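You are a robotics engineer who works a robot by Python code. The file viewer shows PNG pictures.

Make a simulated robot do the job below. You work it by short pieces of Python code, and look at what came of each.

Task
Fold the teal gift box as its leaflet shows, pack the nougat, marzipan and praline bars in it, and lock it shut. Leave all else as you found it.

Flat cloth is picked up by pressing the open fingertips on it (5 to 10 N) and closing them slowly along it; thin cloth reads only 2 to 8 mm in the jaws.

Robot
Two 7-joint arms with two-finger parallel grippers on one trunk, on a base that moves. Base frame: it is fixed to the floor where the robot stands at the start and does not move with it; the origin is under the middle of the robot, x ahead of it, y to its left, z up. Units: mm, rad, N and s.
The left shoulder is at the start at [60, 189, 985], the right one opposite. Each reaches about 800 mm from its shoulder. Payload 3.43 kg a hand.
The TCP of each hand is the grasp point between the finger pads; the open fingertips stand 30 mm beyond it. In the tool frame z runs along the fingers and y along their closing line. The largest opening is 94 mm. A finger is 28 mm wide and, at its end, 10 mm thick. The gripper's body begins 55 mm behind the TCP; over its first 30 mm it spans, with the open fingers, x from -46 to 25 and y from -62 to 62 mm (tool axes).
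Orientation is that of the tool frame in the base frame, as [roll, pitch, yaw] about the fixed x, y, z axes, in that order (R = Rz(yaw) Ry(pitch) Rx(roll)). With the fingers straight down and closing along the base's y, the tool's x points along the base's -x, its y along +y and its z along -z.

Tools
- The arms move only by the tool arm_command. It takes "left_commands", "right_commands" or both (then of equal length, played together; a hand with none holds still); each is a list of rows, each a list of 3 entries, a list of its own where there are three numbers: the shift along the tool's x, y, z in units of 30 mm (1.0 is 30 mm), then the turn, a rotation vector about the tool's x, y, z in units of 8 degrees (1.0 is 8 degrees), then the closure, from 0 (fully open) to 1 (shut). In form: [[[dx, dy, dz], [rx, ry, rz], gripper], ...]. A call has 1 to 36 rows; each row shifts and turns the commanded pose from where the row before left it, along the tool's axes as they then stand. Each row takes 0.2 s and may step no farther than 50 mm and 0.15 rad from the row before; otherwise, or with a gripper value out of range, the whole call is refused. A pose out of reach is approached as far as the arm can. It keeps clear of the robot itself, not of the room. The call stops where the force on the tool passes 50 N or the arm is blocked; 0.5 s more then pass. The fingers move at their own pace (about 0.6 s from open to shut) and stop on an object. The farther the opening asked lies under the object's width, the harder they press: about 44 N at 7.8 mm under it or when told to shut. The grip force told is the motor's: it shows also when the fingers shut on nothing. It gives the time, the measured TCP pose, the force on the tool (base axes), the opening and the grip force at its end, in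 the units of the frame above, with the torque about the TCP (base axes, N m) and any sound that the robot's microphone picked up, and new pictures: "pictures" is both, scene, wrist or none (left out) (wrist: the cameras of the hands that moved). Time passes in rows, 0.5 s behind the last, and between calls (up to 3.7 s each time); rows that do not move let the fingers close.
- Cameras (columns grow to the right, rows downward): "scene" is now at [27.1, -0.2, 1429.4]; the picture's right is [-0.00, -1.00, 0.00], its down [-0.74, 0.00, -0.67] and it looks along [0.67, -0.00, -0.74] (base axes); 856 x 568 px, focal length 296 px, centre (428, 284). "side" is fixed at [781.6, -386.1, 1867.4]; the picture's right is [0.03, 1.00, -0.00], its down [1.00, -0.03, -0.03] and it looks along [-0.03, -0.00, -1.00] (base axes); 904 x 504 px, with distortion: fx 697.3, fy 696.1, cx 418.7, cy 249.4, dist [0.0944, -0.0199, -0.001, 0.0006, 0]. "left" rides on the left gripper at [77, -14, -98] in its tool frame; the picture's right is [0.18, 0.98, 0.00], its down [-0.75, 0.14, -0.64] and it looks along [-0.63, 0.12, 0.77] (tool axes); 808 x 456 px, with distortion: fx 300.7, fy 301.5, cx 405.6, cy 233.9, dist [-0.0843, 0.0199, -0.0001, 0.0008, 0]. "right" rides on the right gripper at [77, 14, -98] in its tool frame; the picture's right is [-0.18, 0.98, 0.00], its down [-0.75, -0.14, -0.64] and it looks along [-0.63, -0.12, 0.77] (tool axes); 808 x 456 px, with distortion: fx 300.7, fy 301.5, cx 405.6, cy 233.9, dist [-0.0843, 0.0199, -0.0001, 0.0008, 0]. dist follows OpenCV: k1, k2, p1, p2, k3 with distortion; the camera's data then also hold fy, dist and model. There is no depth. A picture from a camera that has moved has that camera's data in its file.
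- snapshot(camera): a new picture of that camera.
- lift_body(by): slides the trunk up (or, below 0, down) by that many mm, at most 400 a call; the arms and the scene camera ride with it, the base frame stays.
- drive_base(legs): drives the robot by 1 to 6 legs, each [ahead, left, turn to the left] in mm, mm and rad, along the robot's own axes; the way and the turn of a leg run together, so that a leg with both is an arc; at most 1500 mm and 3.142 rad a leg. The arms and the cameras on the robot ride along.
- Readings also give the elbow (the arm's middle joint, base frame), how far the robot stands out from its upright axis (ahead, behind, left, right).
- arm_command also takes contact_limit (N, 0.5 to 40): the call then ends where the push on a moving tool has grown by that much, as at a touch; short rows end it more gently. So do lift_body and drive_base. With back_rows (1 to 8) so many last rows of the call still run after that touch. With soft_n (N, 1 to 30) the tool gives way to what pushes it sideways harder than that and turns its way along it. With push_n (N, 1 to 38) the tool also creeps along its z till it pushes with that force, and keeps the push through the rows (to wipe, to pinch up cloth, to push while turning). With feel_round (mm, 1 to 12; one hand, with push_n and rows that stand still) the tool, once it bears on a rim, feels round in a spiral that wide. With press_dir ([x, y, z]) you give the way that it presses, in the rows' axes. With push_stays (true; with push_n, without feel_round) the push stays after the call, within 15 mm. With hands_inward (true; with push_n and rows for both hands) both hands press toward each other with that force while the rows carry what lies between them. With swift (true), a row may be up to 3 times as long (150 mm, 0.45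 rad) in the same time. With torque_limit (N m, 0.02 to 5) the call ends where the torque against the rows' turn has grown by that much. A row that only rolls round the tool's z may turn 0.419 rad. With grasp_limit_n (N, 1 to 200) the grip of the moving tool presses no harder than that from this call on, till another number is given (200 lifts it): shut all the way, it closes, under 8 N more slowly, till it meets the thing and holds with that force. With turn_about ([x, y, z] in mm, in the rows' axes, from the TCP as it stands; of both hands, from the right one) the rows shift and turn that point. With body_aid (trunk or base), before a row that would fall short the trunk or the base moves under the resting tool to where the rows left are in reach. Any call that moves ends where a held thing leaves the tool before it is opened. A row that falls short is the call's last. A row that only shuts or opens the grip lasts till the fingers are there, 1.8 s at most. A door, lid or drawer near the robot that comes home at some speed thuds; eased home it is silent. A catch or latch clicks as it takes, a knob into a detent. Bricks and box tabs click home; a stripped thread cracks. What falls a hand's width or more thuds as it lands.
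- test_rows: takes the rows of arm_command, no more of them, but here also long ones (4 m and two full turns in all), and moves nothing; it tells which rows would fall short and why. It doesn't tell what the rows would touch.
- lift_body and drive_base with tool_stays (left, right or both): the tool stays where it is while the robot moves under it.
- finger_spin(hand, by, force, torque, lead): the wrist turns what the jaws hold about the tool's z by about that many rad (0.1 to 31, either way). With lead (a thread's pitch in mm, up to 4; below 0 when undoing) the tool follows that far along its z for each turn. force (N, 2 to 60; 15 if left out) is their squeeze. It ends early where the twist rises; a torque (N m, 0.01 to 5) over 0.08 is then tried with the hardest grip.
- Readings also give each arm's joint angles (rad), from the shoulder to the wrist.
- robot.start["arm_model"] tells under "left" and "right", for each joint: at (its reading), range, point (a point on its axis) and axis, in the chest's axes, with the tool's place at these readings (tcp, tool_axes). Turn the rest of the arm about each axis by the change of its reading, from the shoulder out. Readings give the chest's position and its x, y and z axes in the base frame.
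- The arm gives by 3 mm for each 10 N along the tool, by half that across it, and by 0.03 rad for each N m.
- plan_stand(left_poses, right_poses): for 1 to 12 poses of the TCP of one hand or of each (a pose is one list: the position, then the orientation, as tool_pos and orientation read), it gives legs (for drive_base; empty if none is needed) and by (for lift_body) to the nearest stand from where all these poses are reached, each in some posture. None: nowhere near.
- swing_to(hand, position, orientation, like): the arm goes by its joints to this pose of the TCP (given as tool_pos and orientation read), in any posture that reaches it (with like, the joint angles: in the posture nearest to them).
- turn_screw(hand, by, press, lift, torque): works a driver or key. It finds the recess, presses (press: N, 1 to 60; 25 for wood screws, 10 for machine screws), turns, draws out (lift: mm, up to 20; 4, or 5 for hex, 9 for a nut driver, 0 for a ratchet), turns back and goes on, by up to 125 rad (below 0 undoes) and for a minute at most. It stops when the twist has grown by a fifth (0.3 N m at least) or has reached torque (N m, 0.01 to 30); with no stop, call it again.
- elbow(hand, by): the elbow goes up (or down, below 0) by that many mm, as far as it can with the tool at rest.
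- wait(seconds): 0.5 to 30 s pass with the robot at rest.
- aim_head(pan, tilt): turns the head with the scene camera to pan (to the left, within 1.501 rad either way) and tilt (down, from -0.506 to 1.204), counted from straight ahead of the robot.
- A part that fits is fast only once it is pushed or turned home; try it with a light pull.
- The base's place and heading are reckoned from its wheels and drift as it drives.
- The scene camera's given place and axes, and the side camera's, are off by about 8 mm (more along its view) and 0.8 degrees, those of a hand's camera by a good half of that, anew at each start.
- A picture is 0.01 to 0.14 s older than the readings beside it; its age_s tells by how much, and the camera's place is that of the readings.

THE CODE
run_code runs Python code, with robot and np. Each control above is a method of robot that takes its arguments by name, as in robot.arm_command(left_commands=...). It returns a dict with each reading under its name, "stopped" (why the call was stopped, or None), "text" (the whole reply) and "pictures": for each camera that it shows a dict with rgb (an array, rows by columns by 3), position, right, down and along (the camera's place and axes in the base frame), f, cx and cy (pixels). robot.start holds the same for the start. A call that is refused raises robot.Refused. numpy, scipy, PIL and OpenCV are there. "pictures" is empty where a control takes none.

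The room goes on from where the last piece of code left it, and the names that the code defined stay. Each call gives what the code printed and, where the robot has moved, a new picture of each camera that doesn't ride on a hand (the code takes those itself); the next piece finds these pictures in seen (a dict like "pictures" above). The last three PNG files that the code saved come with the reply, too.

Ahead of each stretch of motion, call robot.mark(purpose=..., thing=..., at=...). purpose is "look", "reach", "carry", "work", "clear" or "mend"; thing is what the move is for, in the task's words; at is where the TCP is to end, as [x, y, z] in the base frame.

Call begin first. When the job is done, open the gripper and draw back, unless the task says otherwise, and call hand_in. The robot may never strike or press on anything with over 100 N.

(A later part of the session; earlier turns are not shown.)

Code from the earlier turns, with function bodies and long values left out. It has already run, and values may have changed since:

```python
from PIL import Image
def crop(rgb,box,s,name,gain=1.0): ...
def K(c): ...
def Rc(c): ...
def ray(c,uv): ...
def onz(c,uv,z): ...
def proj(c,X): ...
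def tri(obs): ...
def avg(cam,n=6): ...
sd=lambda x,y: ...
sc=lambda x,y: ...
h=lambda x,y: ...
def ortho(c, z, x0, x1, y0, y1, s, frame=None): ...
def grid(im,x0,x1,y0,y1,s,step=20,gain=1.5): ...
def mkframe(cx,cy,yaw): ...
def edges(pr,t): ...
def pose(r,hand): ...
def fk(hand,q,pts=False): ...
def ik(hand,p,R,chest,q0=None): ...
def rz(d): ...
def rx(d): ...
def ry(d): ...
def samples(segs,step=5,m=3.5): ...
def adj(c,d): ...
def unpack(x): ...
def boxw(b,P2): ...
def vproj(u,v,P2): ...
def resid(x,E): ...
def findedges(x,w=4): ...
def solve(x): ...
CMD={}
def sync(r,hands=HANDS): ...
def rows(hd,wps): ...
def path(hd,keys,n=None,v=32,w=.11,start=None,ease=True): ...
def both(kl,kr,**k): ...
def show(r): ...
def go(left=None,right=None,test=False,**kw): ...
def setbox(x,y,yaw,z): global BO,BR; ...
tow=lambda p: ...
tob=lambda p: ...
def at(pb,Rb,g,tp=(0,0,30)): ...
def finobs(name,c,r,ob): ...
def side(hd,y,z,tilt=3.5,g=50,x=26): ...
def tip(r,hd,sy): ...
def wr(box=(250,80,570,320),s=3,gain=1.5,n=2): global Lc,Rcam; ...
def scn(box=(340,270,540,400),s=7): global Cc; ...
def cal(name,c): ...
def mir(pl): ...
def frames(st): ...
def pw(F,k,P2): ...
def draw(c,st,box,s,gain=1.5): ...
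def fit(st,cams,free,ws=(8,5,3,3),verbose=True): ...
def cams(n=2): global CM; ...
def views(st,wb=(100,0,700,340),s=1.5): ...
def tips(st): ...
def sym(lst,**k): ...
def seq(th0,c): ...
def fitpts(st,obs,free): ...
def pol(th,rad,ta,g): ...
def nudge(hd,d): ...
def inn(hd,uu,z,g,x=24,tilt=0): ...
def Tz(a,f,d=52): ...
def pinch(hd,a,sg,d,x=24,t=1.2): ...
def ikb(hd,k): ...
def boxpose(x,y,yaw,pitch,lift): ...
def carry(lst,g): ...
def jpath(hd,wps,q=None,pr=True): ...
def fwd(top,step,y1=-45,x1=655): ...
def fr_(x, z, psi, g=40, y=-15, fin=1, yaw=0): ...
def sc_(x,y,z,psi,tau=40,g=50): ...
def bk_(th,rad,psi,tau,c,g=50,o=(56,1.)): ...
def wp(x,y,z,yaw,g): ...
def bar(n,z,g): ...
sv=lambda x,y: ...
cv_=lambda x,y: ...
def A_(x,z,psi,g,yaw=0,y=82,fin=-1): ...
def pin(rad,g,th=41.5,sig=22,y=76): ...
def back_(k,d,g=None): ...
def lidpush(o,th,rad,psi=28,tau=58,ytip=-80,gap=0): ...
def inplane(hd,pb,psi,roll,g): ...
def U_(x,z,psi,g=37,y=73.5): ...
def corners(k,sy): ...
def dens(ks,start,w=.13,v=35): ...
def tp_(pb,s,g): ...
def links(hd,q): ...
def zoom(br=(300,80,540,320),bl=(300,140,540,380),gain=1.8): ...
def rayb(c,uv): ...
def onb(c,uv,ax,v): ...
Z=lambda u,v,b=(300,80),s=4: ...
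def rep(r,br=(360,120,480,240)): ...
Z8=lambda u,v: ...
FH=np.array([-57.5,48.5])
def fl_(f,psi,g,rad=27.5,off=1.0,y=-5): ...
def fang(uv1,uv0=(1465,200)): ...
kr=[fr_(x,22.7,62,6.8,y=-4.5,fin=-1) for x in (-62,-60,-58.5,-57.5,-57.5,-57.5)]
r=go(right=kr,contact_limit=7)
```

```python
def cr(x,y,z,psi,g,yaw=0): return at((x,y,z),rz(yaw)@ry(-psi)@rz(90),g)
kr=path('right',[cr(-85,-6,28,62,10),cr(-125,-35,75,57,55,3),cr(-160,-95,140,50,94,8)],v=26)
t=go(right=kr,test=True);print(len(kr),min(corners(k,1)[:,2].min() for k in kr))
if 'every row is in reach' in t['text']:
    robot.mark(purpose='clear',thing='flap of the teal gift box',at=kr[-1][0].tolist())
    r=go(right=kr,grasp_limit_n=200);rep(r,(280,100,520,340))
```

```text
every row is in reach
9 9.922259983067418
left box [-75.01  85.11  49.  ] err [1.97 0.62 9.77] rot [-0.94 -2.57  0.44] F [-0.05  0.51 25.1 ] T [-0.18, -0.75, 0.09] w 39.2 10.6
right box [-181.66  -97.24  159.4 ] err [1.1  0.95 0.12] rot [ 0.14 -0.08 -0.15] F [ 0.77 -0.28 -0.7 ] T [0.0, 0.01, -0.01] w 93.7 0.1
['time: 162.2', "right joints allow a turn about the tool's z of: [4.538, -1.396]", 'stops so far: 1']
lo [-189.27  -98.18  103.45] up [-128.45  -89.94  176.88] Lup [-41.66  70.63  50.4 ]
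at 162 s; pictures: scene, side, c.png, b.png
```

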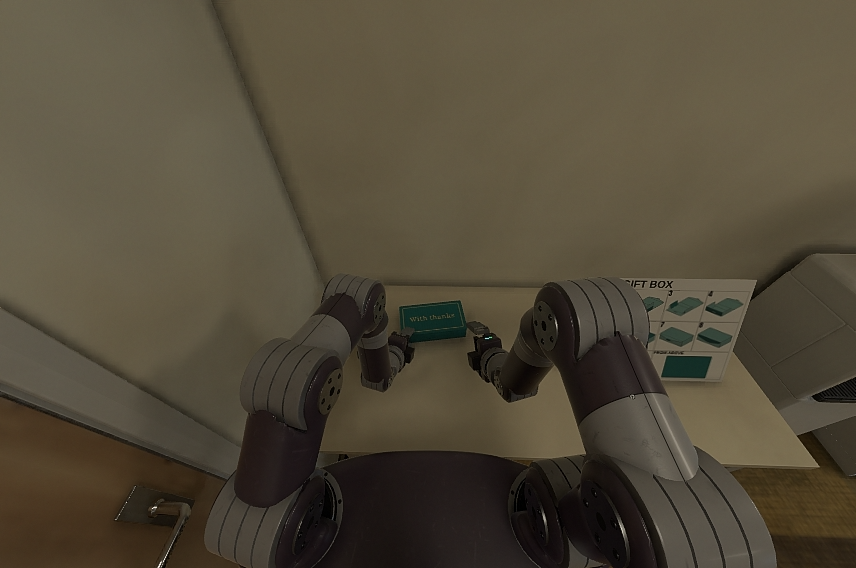

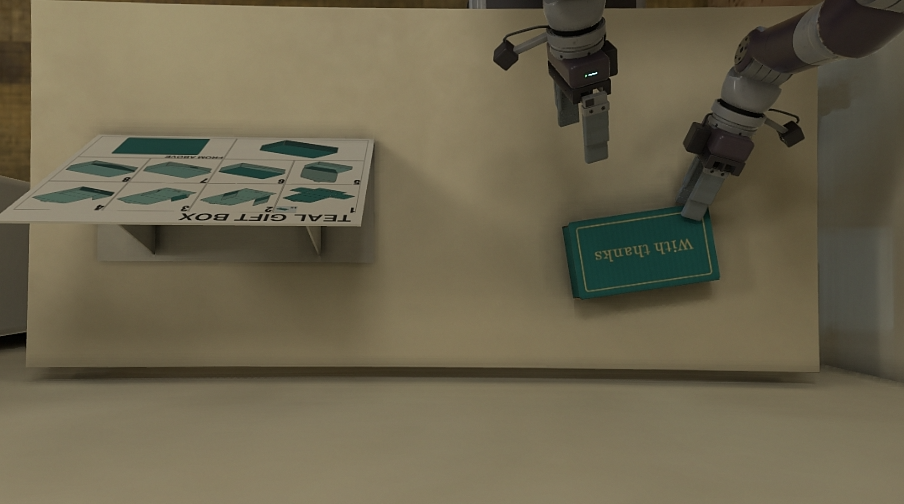

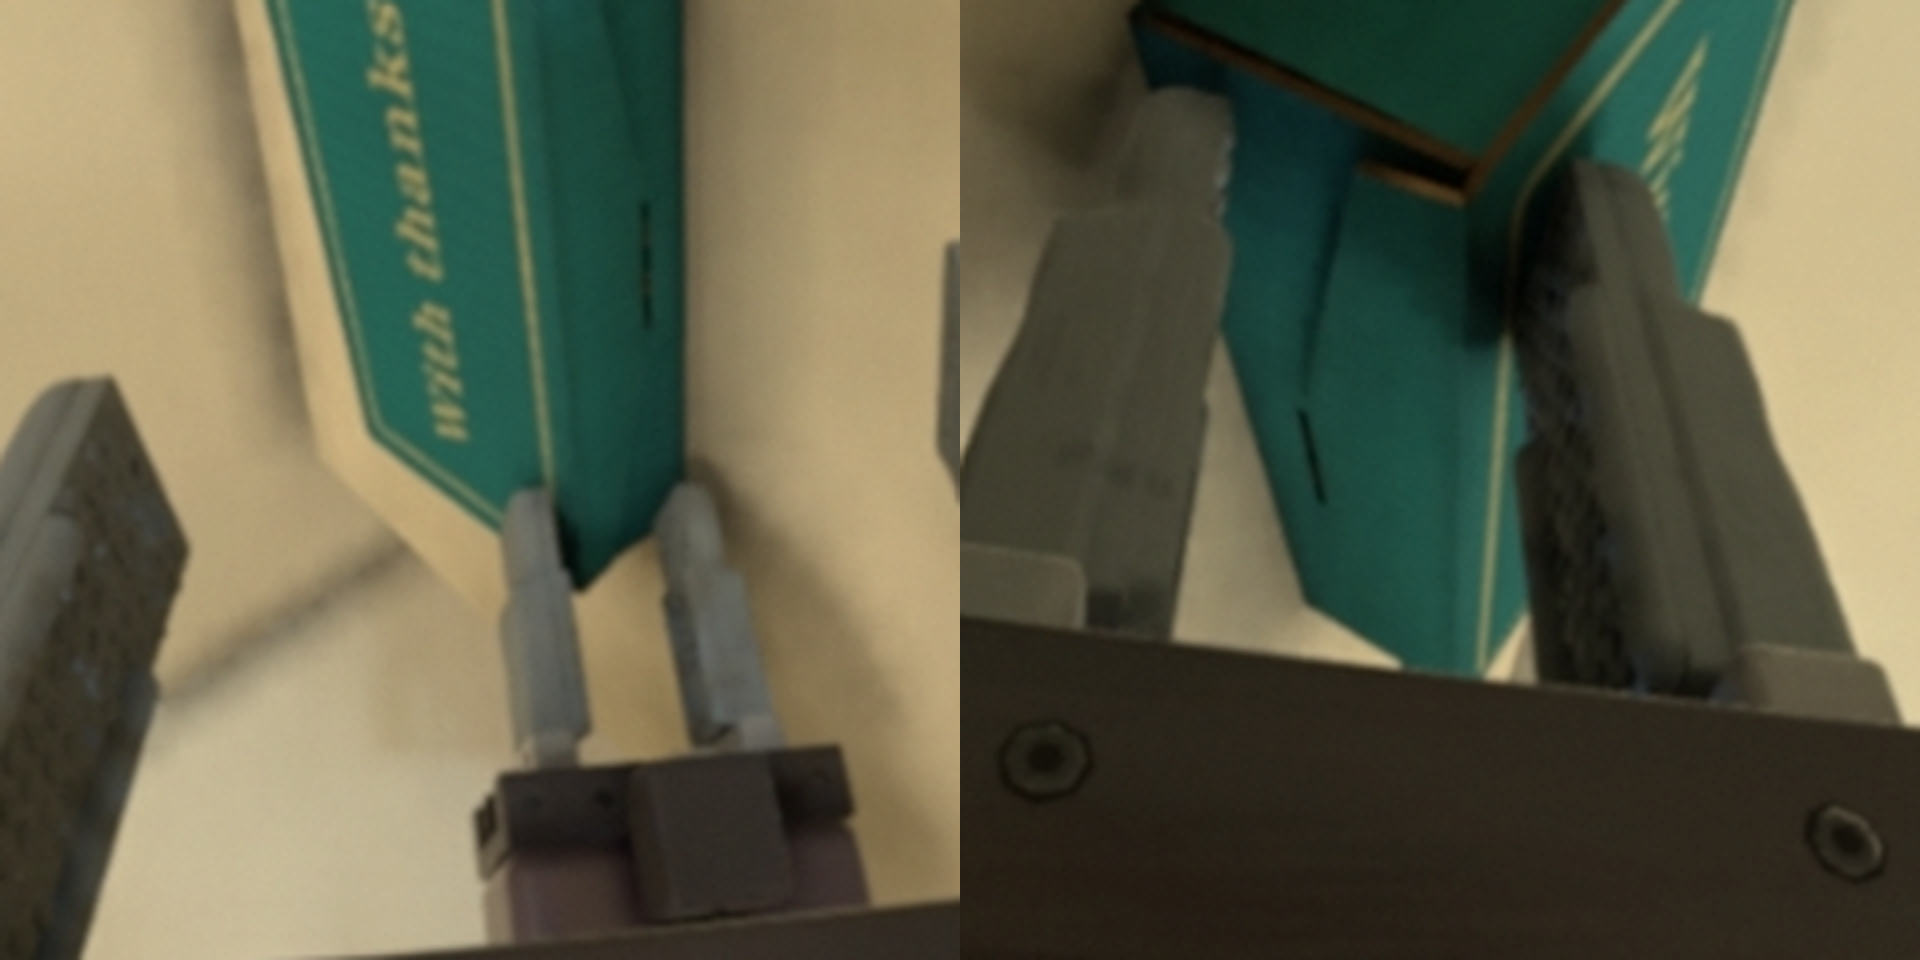

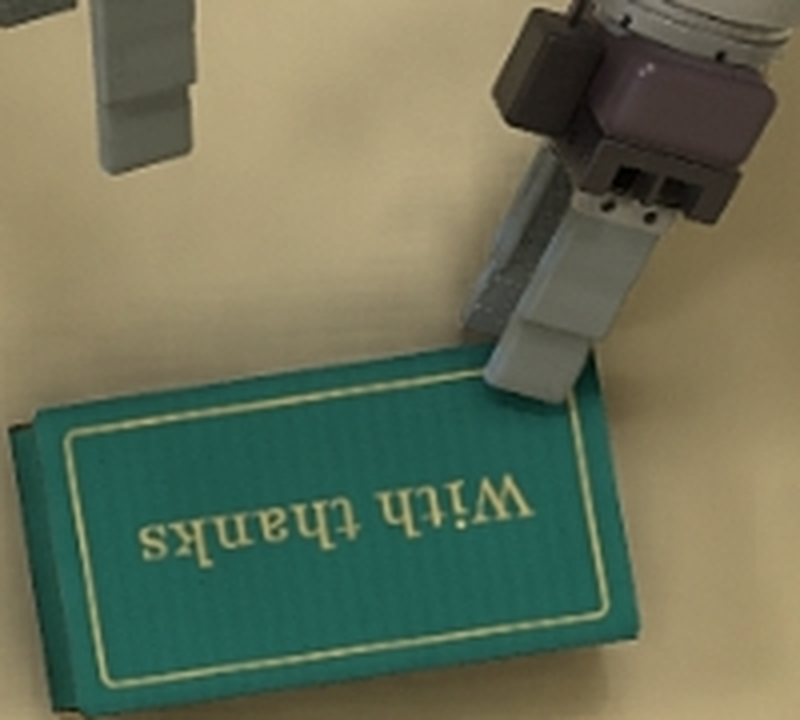

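```python
p,R,g=CMD['left']
mv=lambda up,bk,g:(p+[0,0,up]-bk*R[:,2],R,g)
kl=[mv(5,0,37),mv(10,2,37),mv(12,10,41)]
kl+=path('left',[mv(22,45,62),mv(55,115,94)],start=kl[-1],v=26)
t=go(left=kl,test=True);print(len(kl),[corners(k,-1)[:,2].min().round() for k in kl])
if 'every row is in reach' in t['text']:
    robot.mark(purpose='clear',thing='teal gift box',at=kl[-1][0].tolist())
    r=go(left=kl,grasp_limit_n=200)
    r=robot.wait(seconds=2);print([l for l in r['text'].split('\n') if 'heard' in l])
    cams(3);zoom((260,0,560,300),(240,0,540,300));crop(CM['side']['rgb'],(540,160,760,330),4,'b.png',1.6)
```

```text
every row is in reach
9 [np.float64(3.0), np.float64(9.0), np.float64(14.0), np.float64(22.0), np.float64(34.0), np.float64(51.0), np.float64(69.0), np.float64(84.0), np.float64(95.0)]
left box [-163.39  121.54  159.5 ] err [-0.28 -1.11 -0.7 ] rot [-0.12 -0.18  0.15] F [ 0.7  -0.07  0.3 ] T [0.01, 0.0, 0.0] w 93.9 0.1
right box [-181.35  -96.17  158.6 ] err [ 1.41  2.03 -0.68] rot [ 0.05  0.02 -0.26] F [-0.19  0.12  0.6 ] T [0.02, -0.02, 0.02] w 93.7 0.0
['time: 164.5', "left joints allow a turn about the tool's z of: [1.396, -4.538]", 'stops so far: 1']
[]
at 166 s; pictures: scene, side, c.png, b.png
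```

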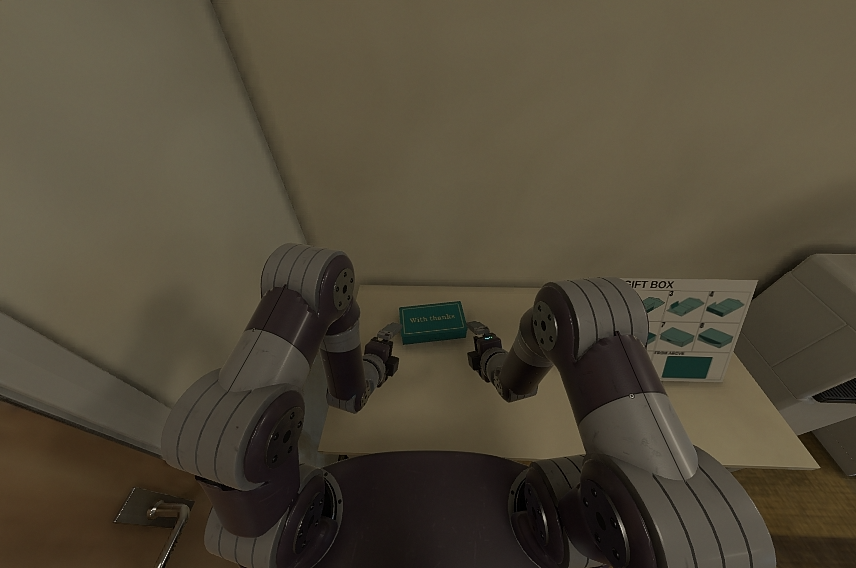

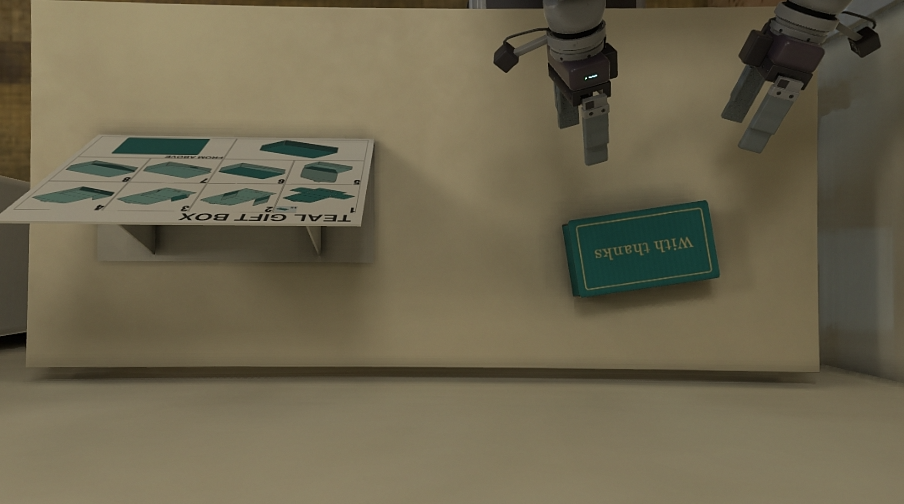

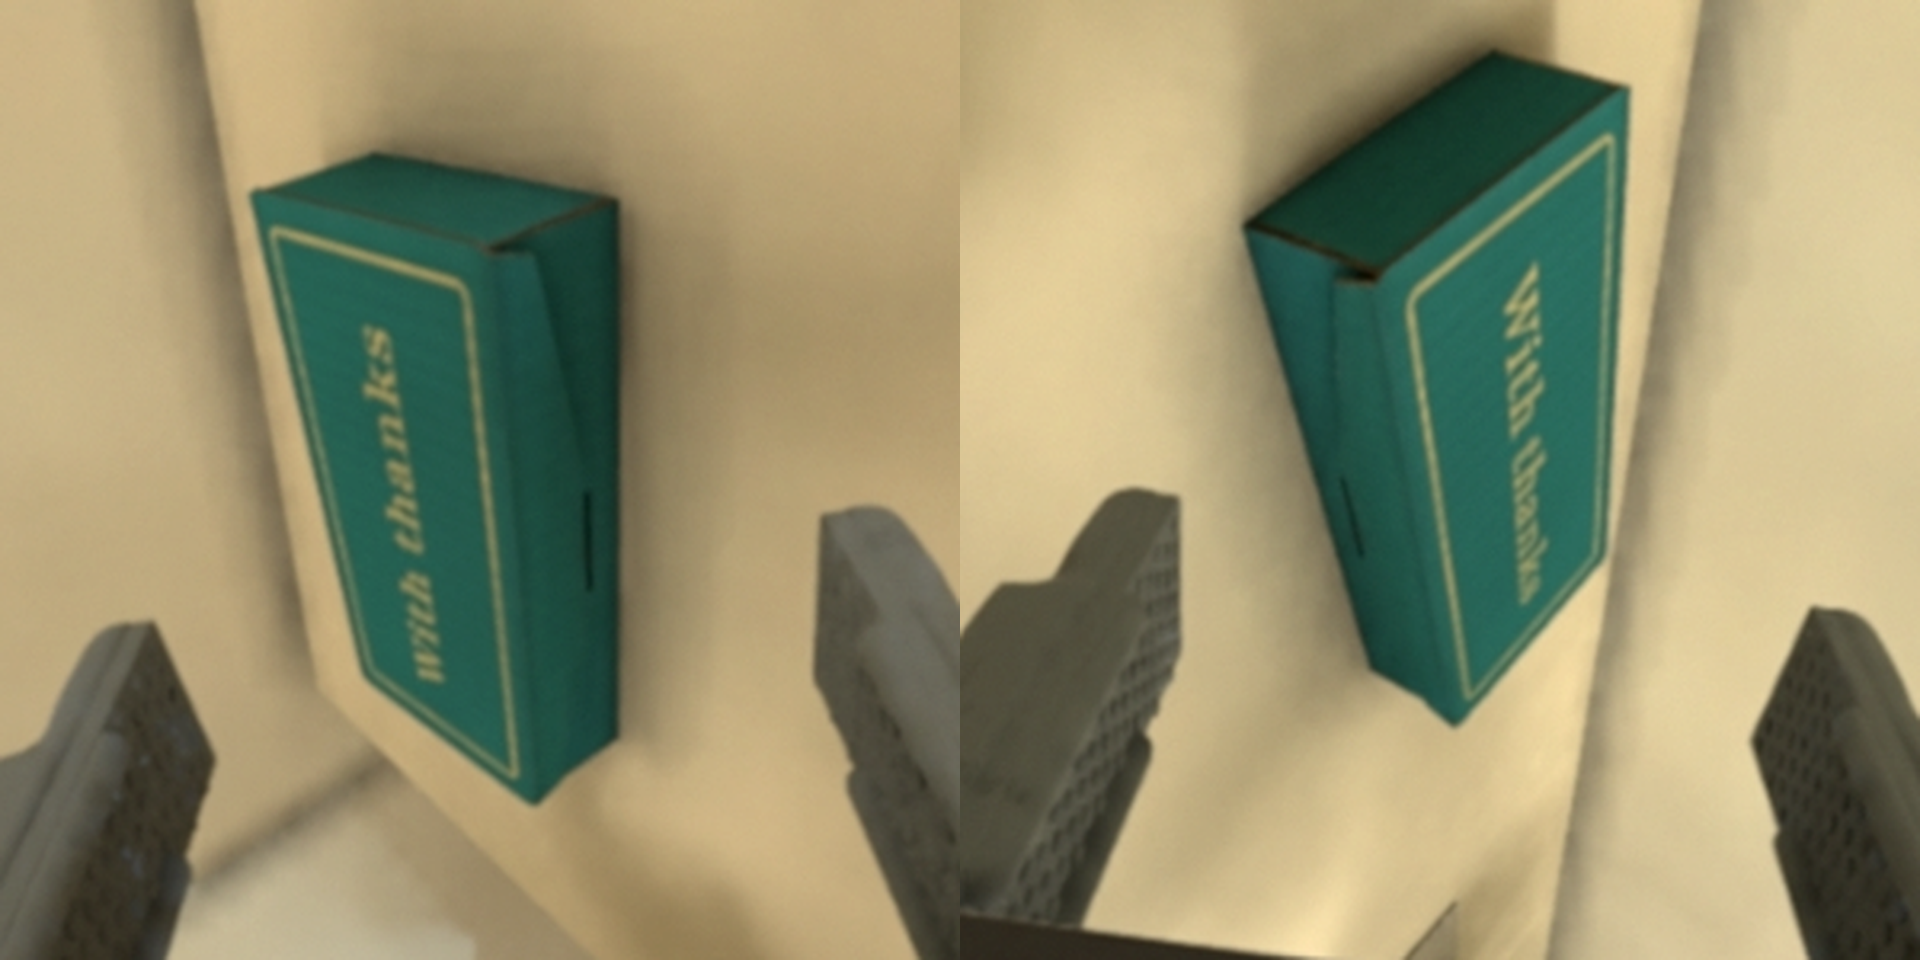

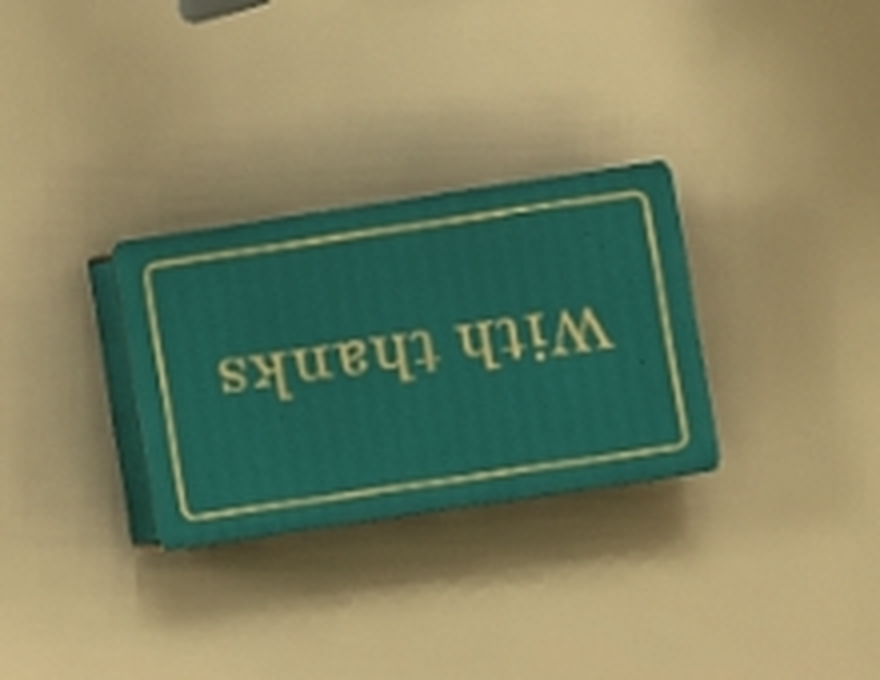

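```python
old=CM['right']['rgb'].astype(float)
r=robot.wait(seconds=3);print([l for l in r['text'].split('\n') if 'heard' in l])
cams(3);print(np.abs(CM['right']['rgb'].astype(float)-old)[40:260,330:460].mean())
zoom((260,0,560,300),(240,0,540,300))
Image.fromarray(np.clip(np.vstack([robot.start['pictures']['side']['rgb'],CM['side']['rgb']]).astype(float)*1.5,0,255).astype(np.uint8)).save('b.png')
```

```text
[]
1.813986013986014
at 169 s; pictures: scene, side, c.png, b.png
```

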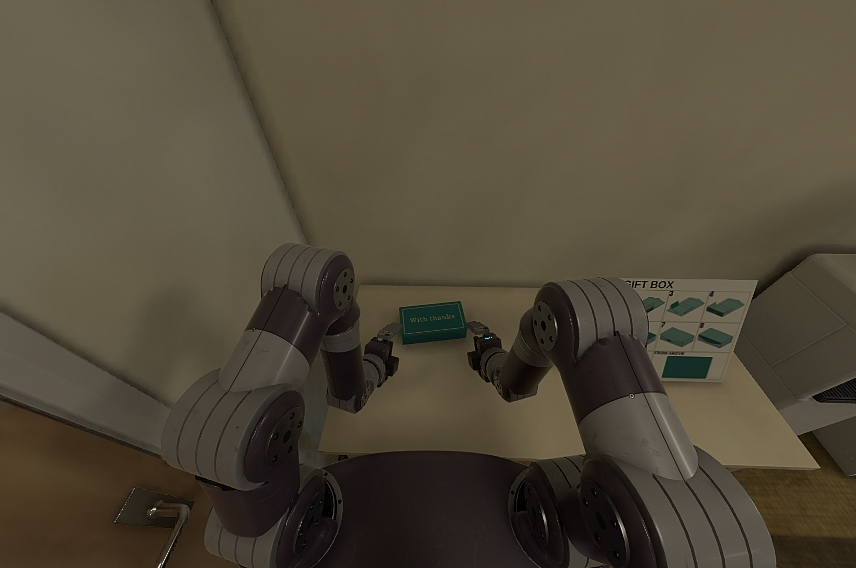

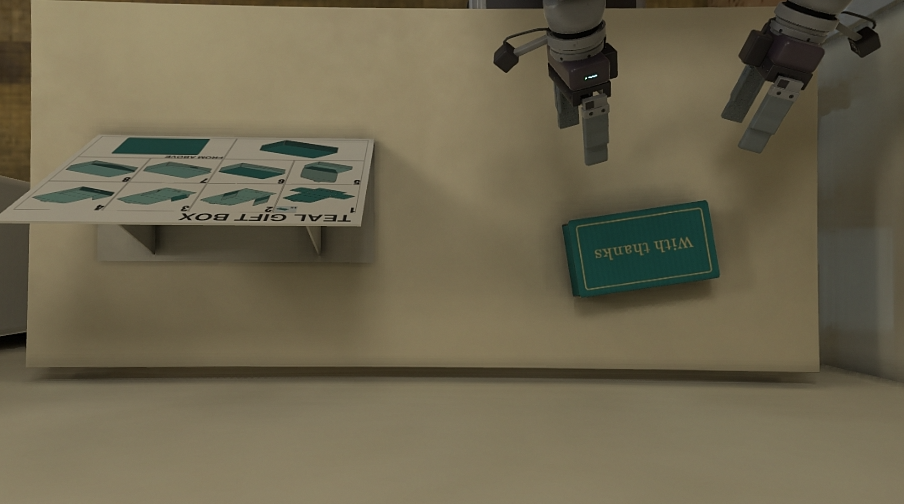

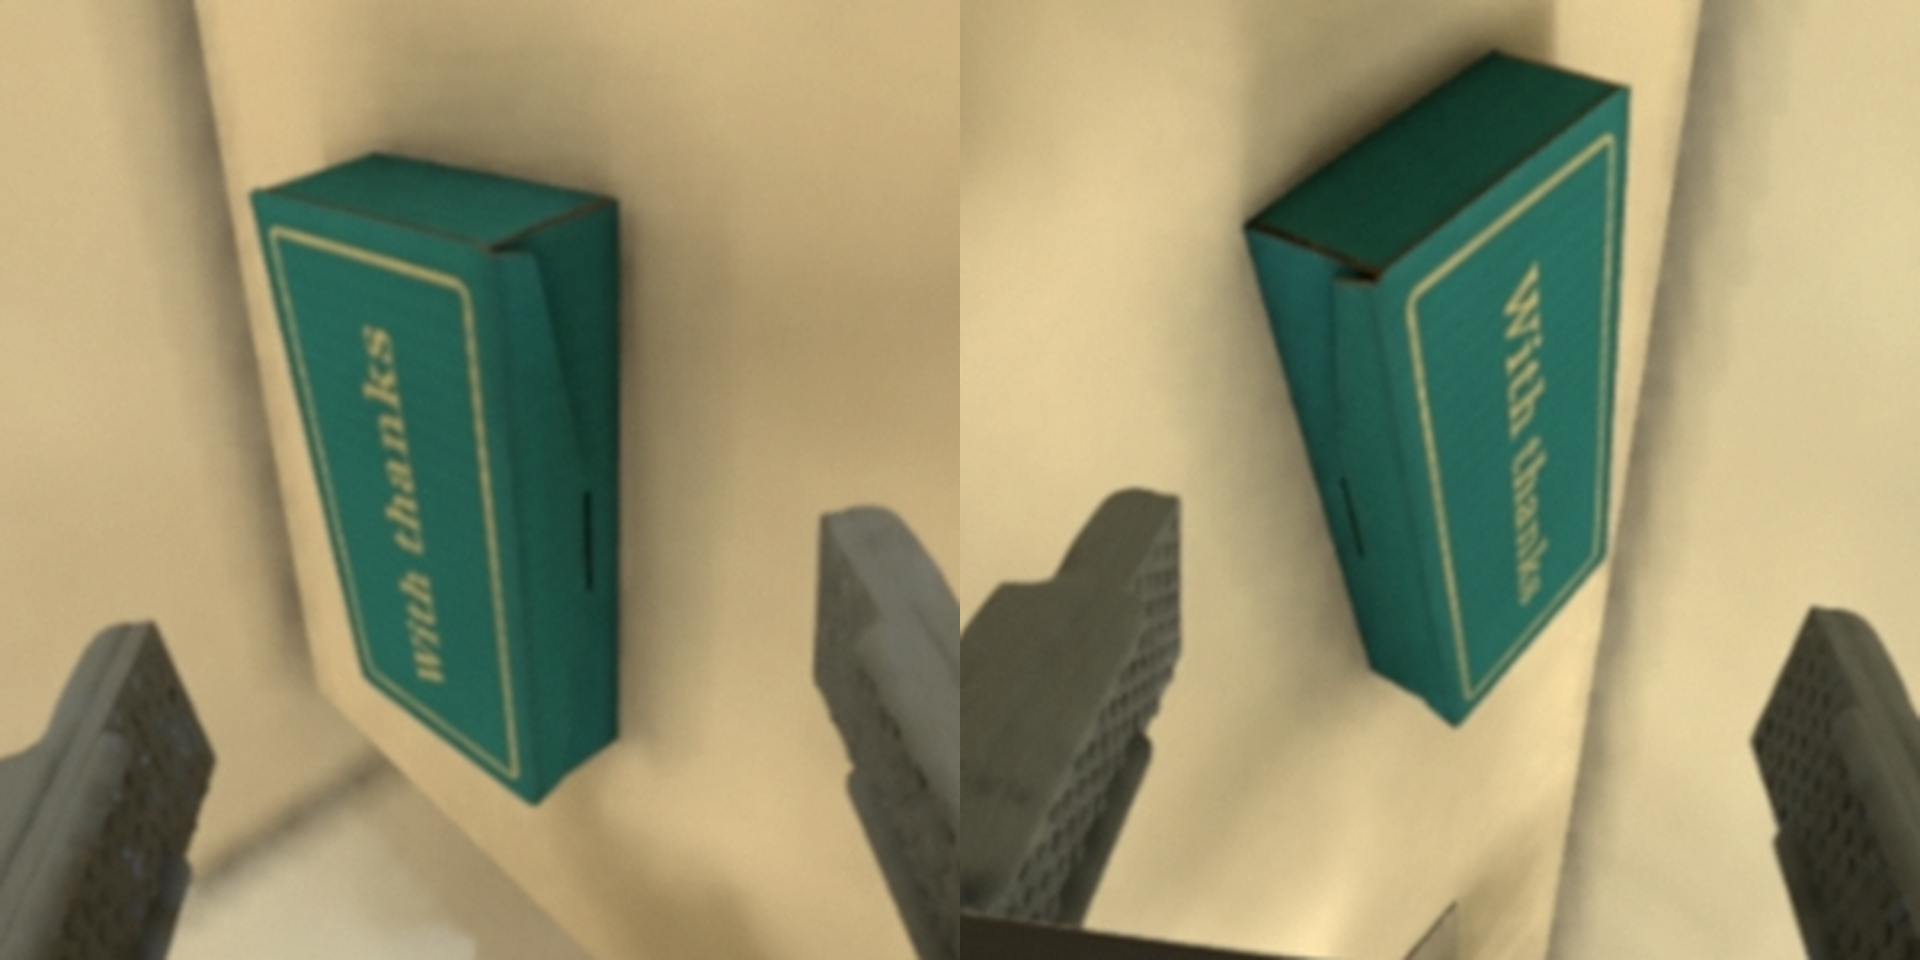

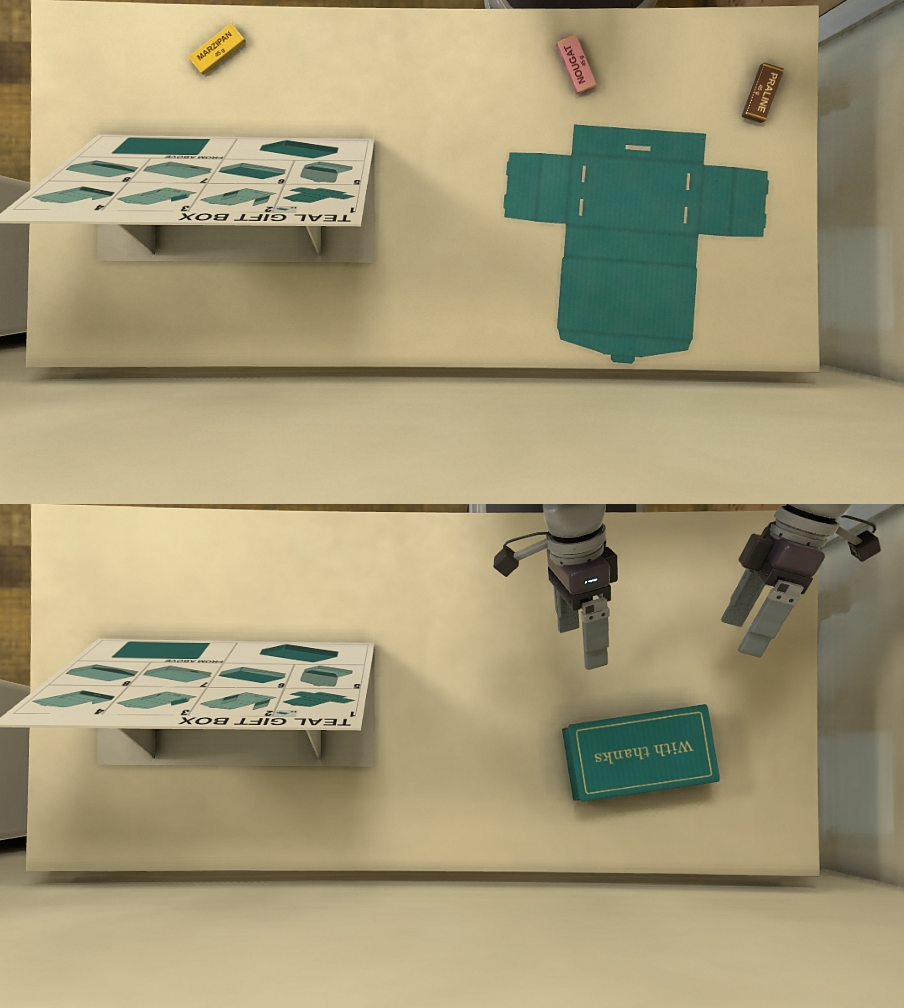

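Request:
hand_in()

```text
Handed in.
```

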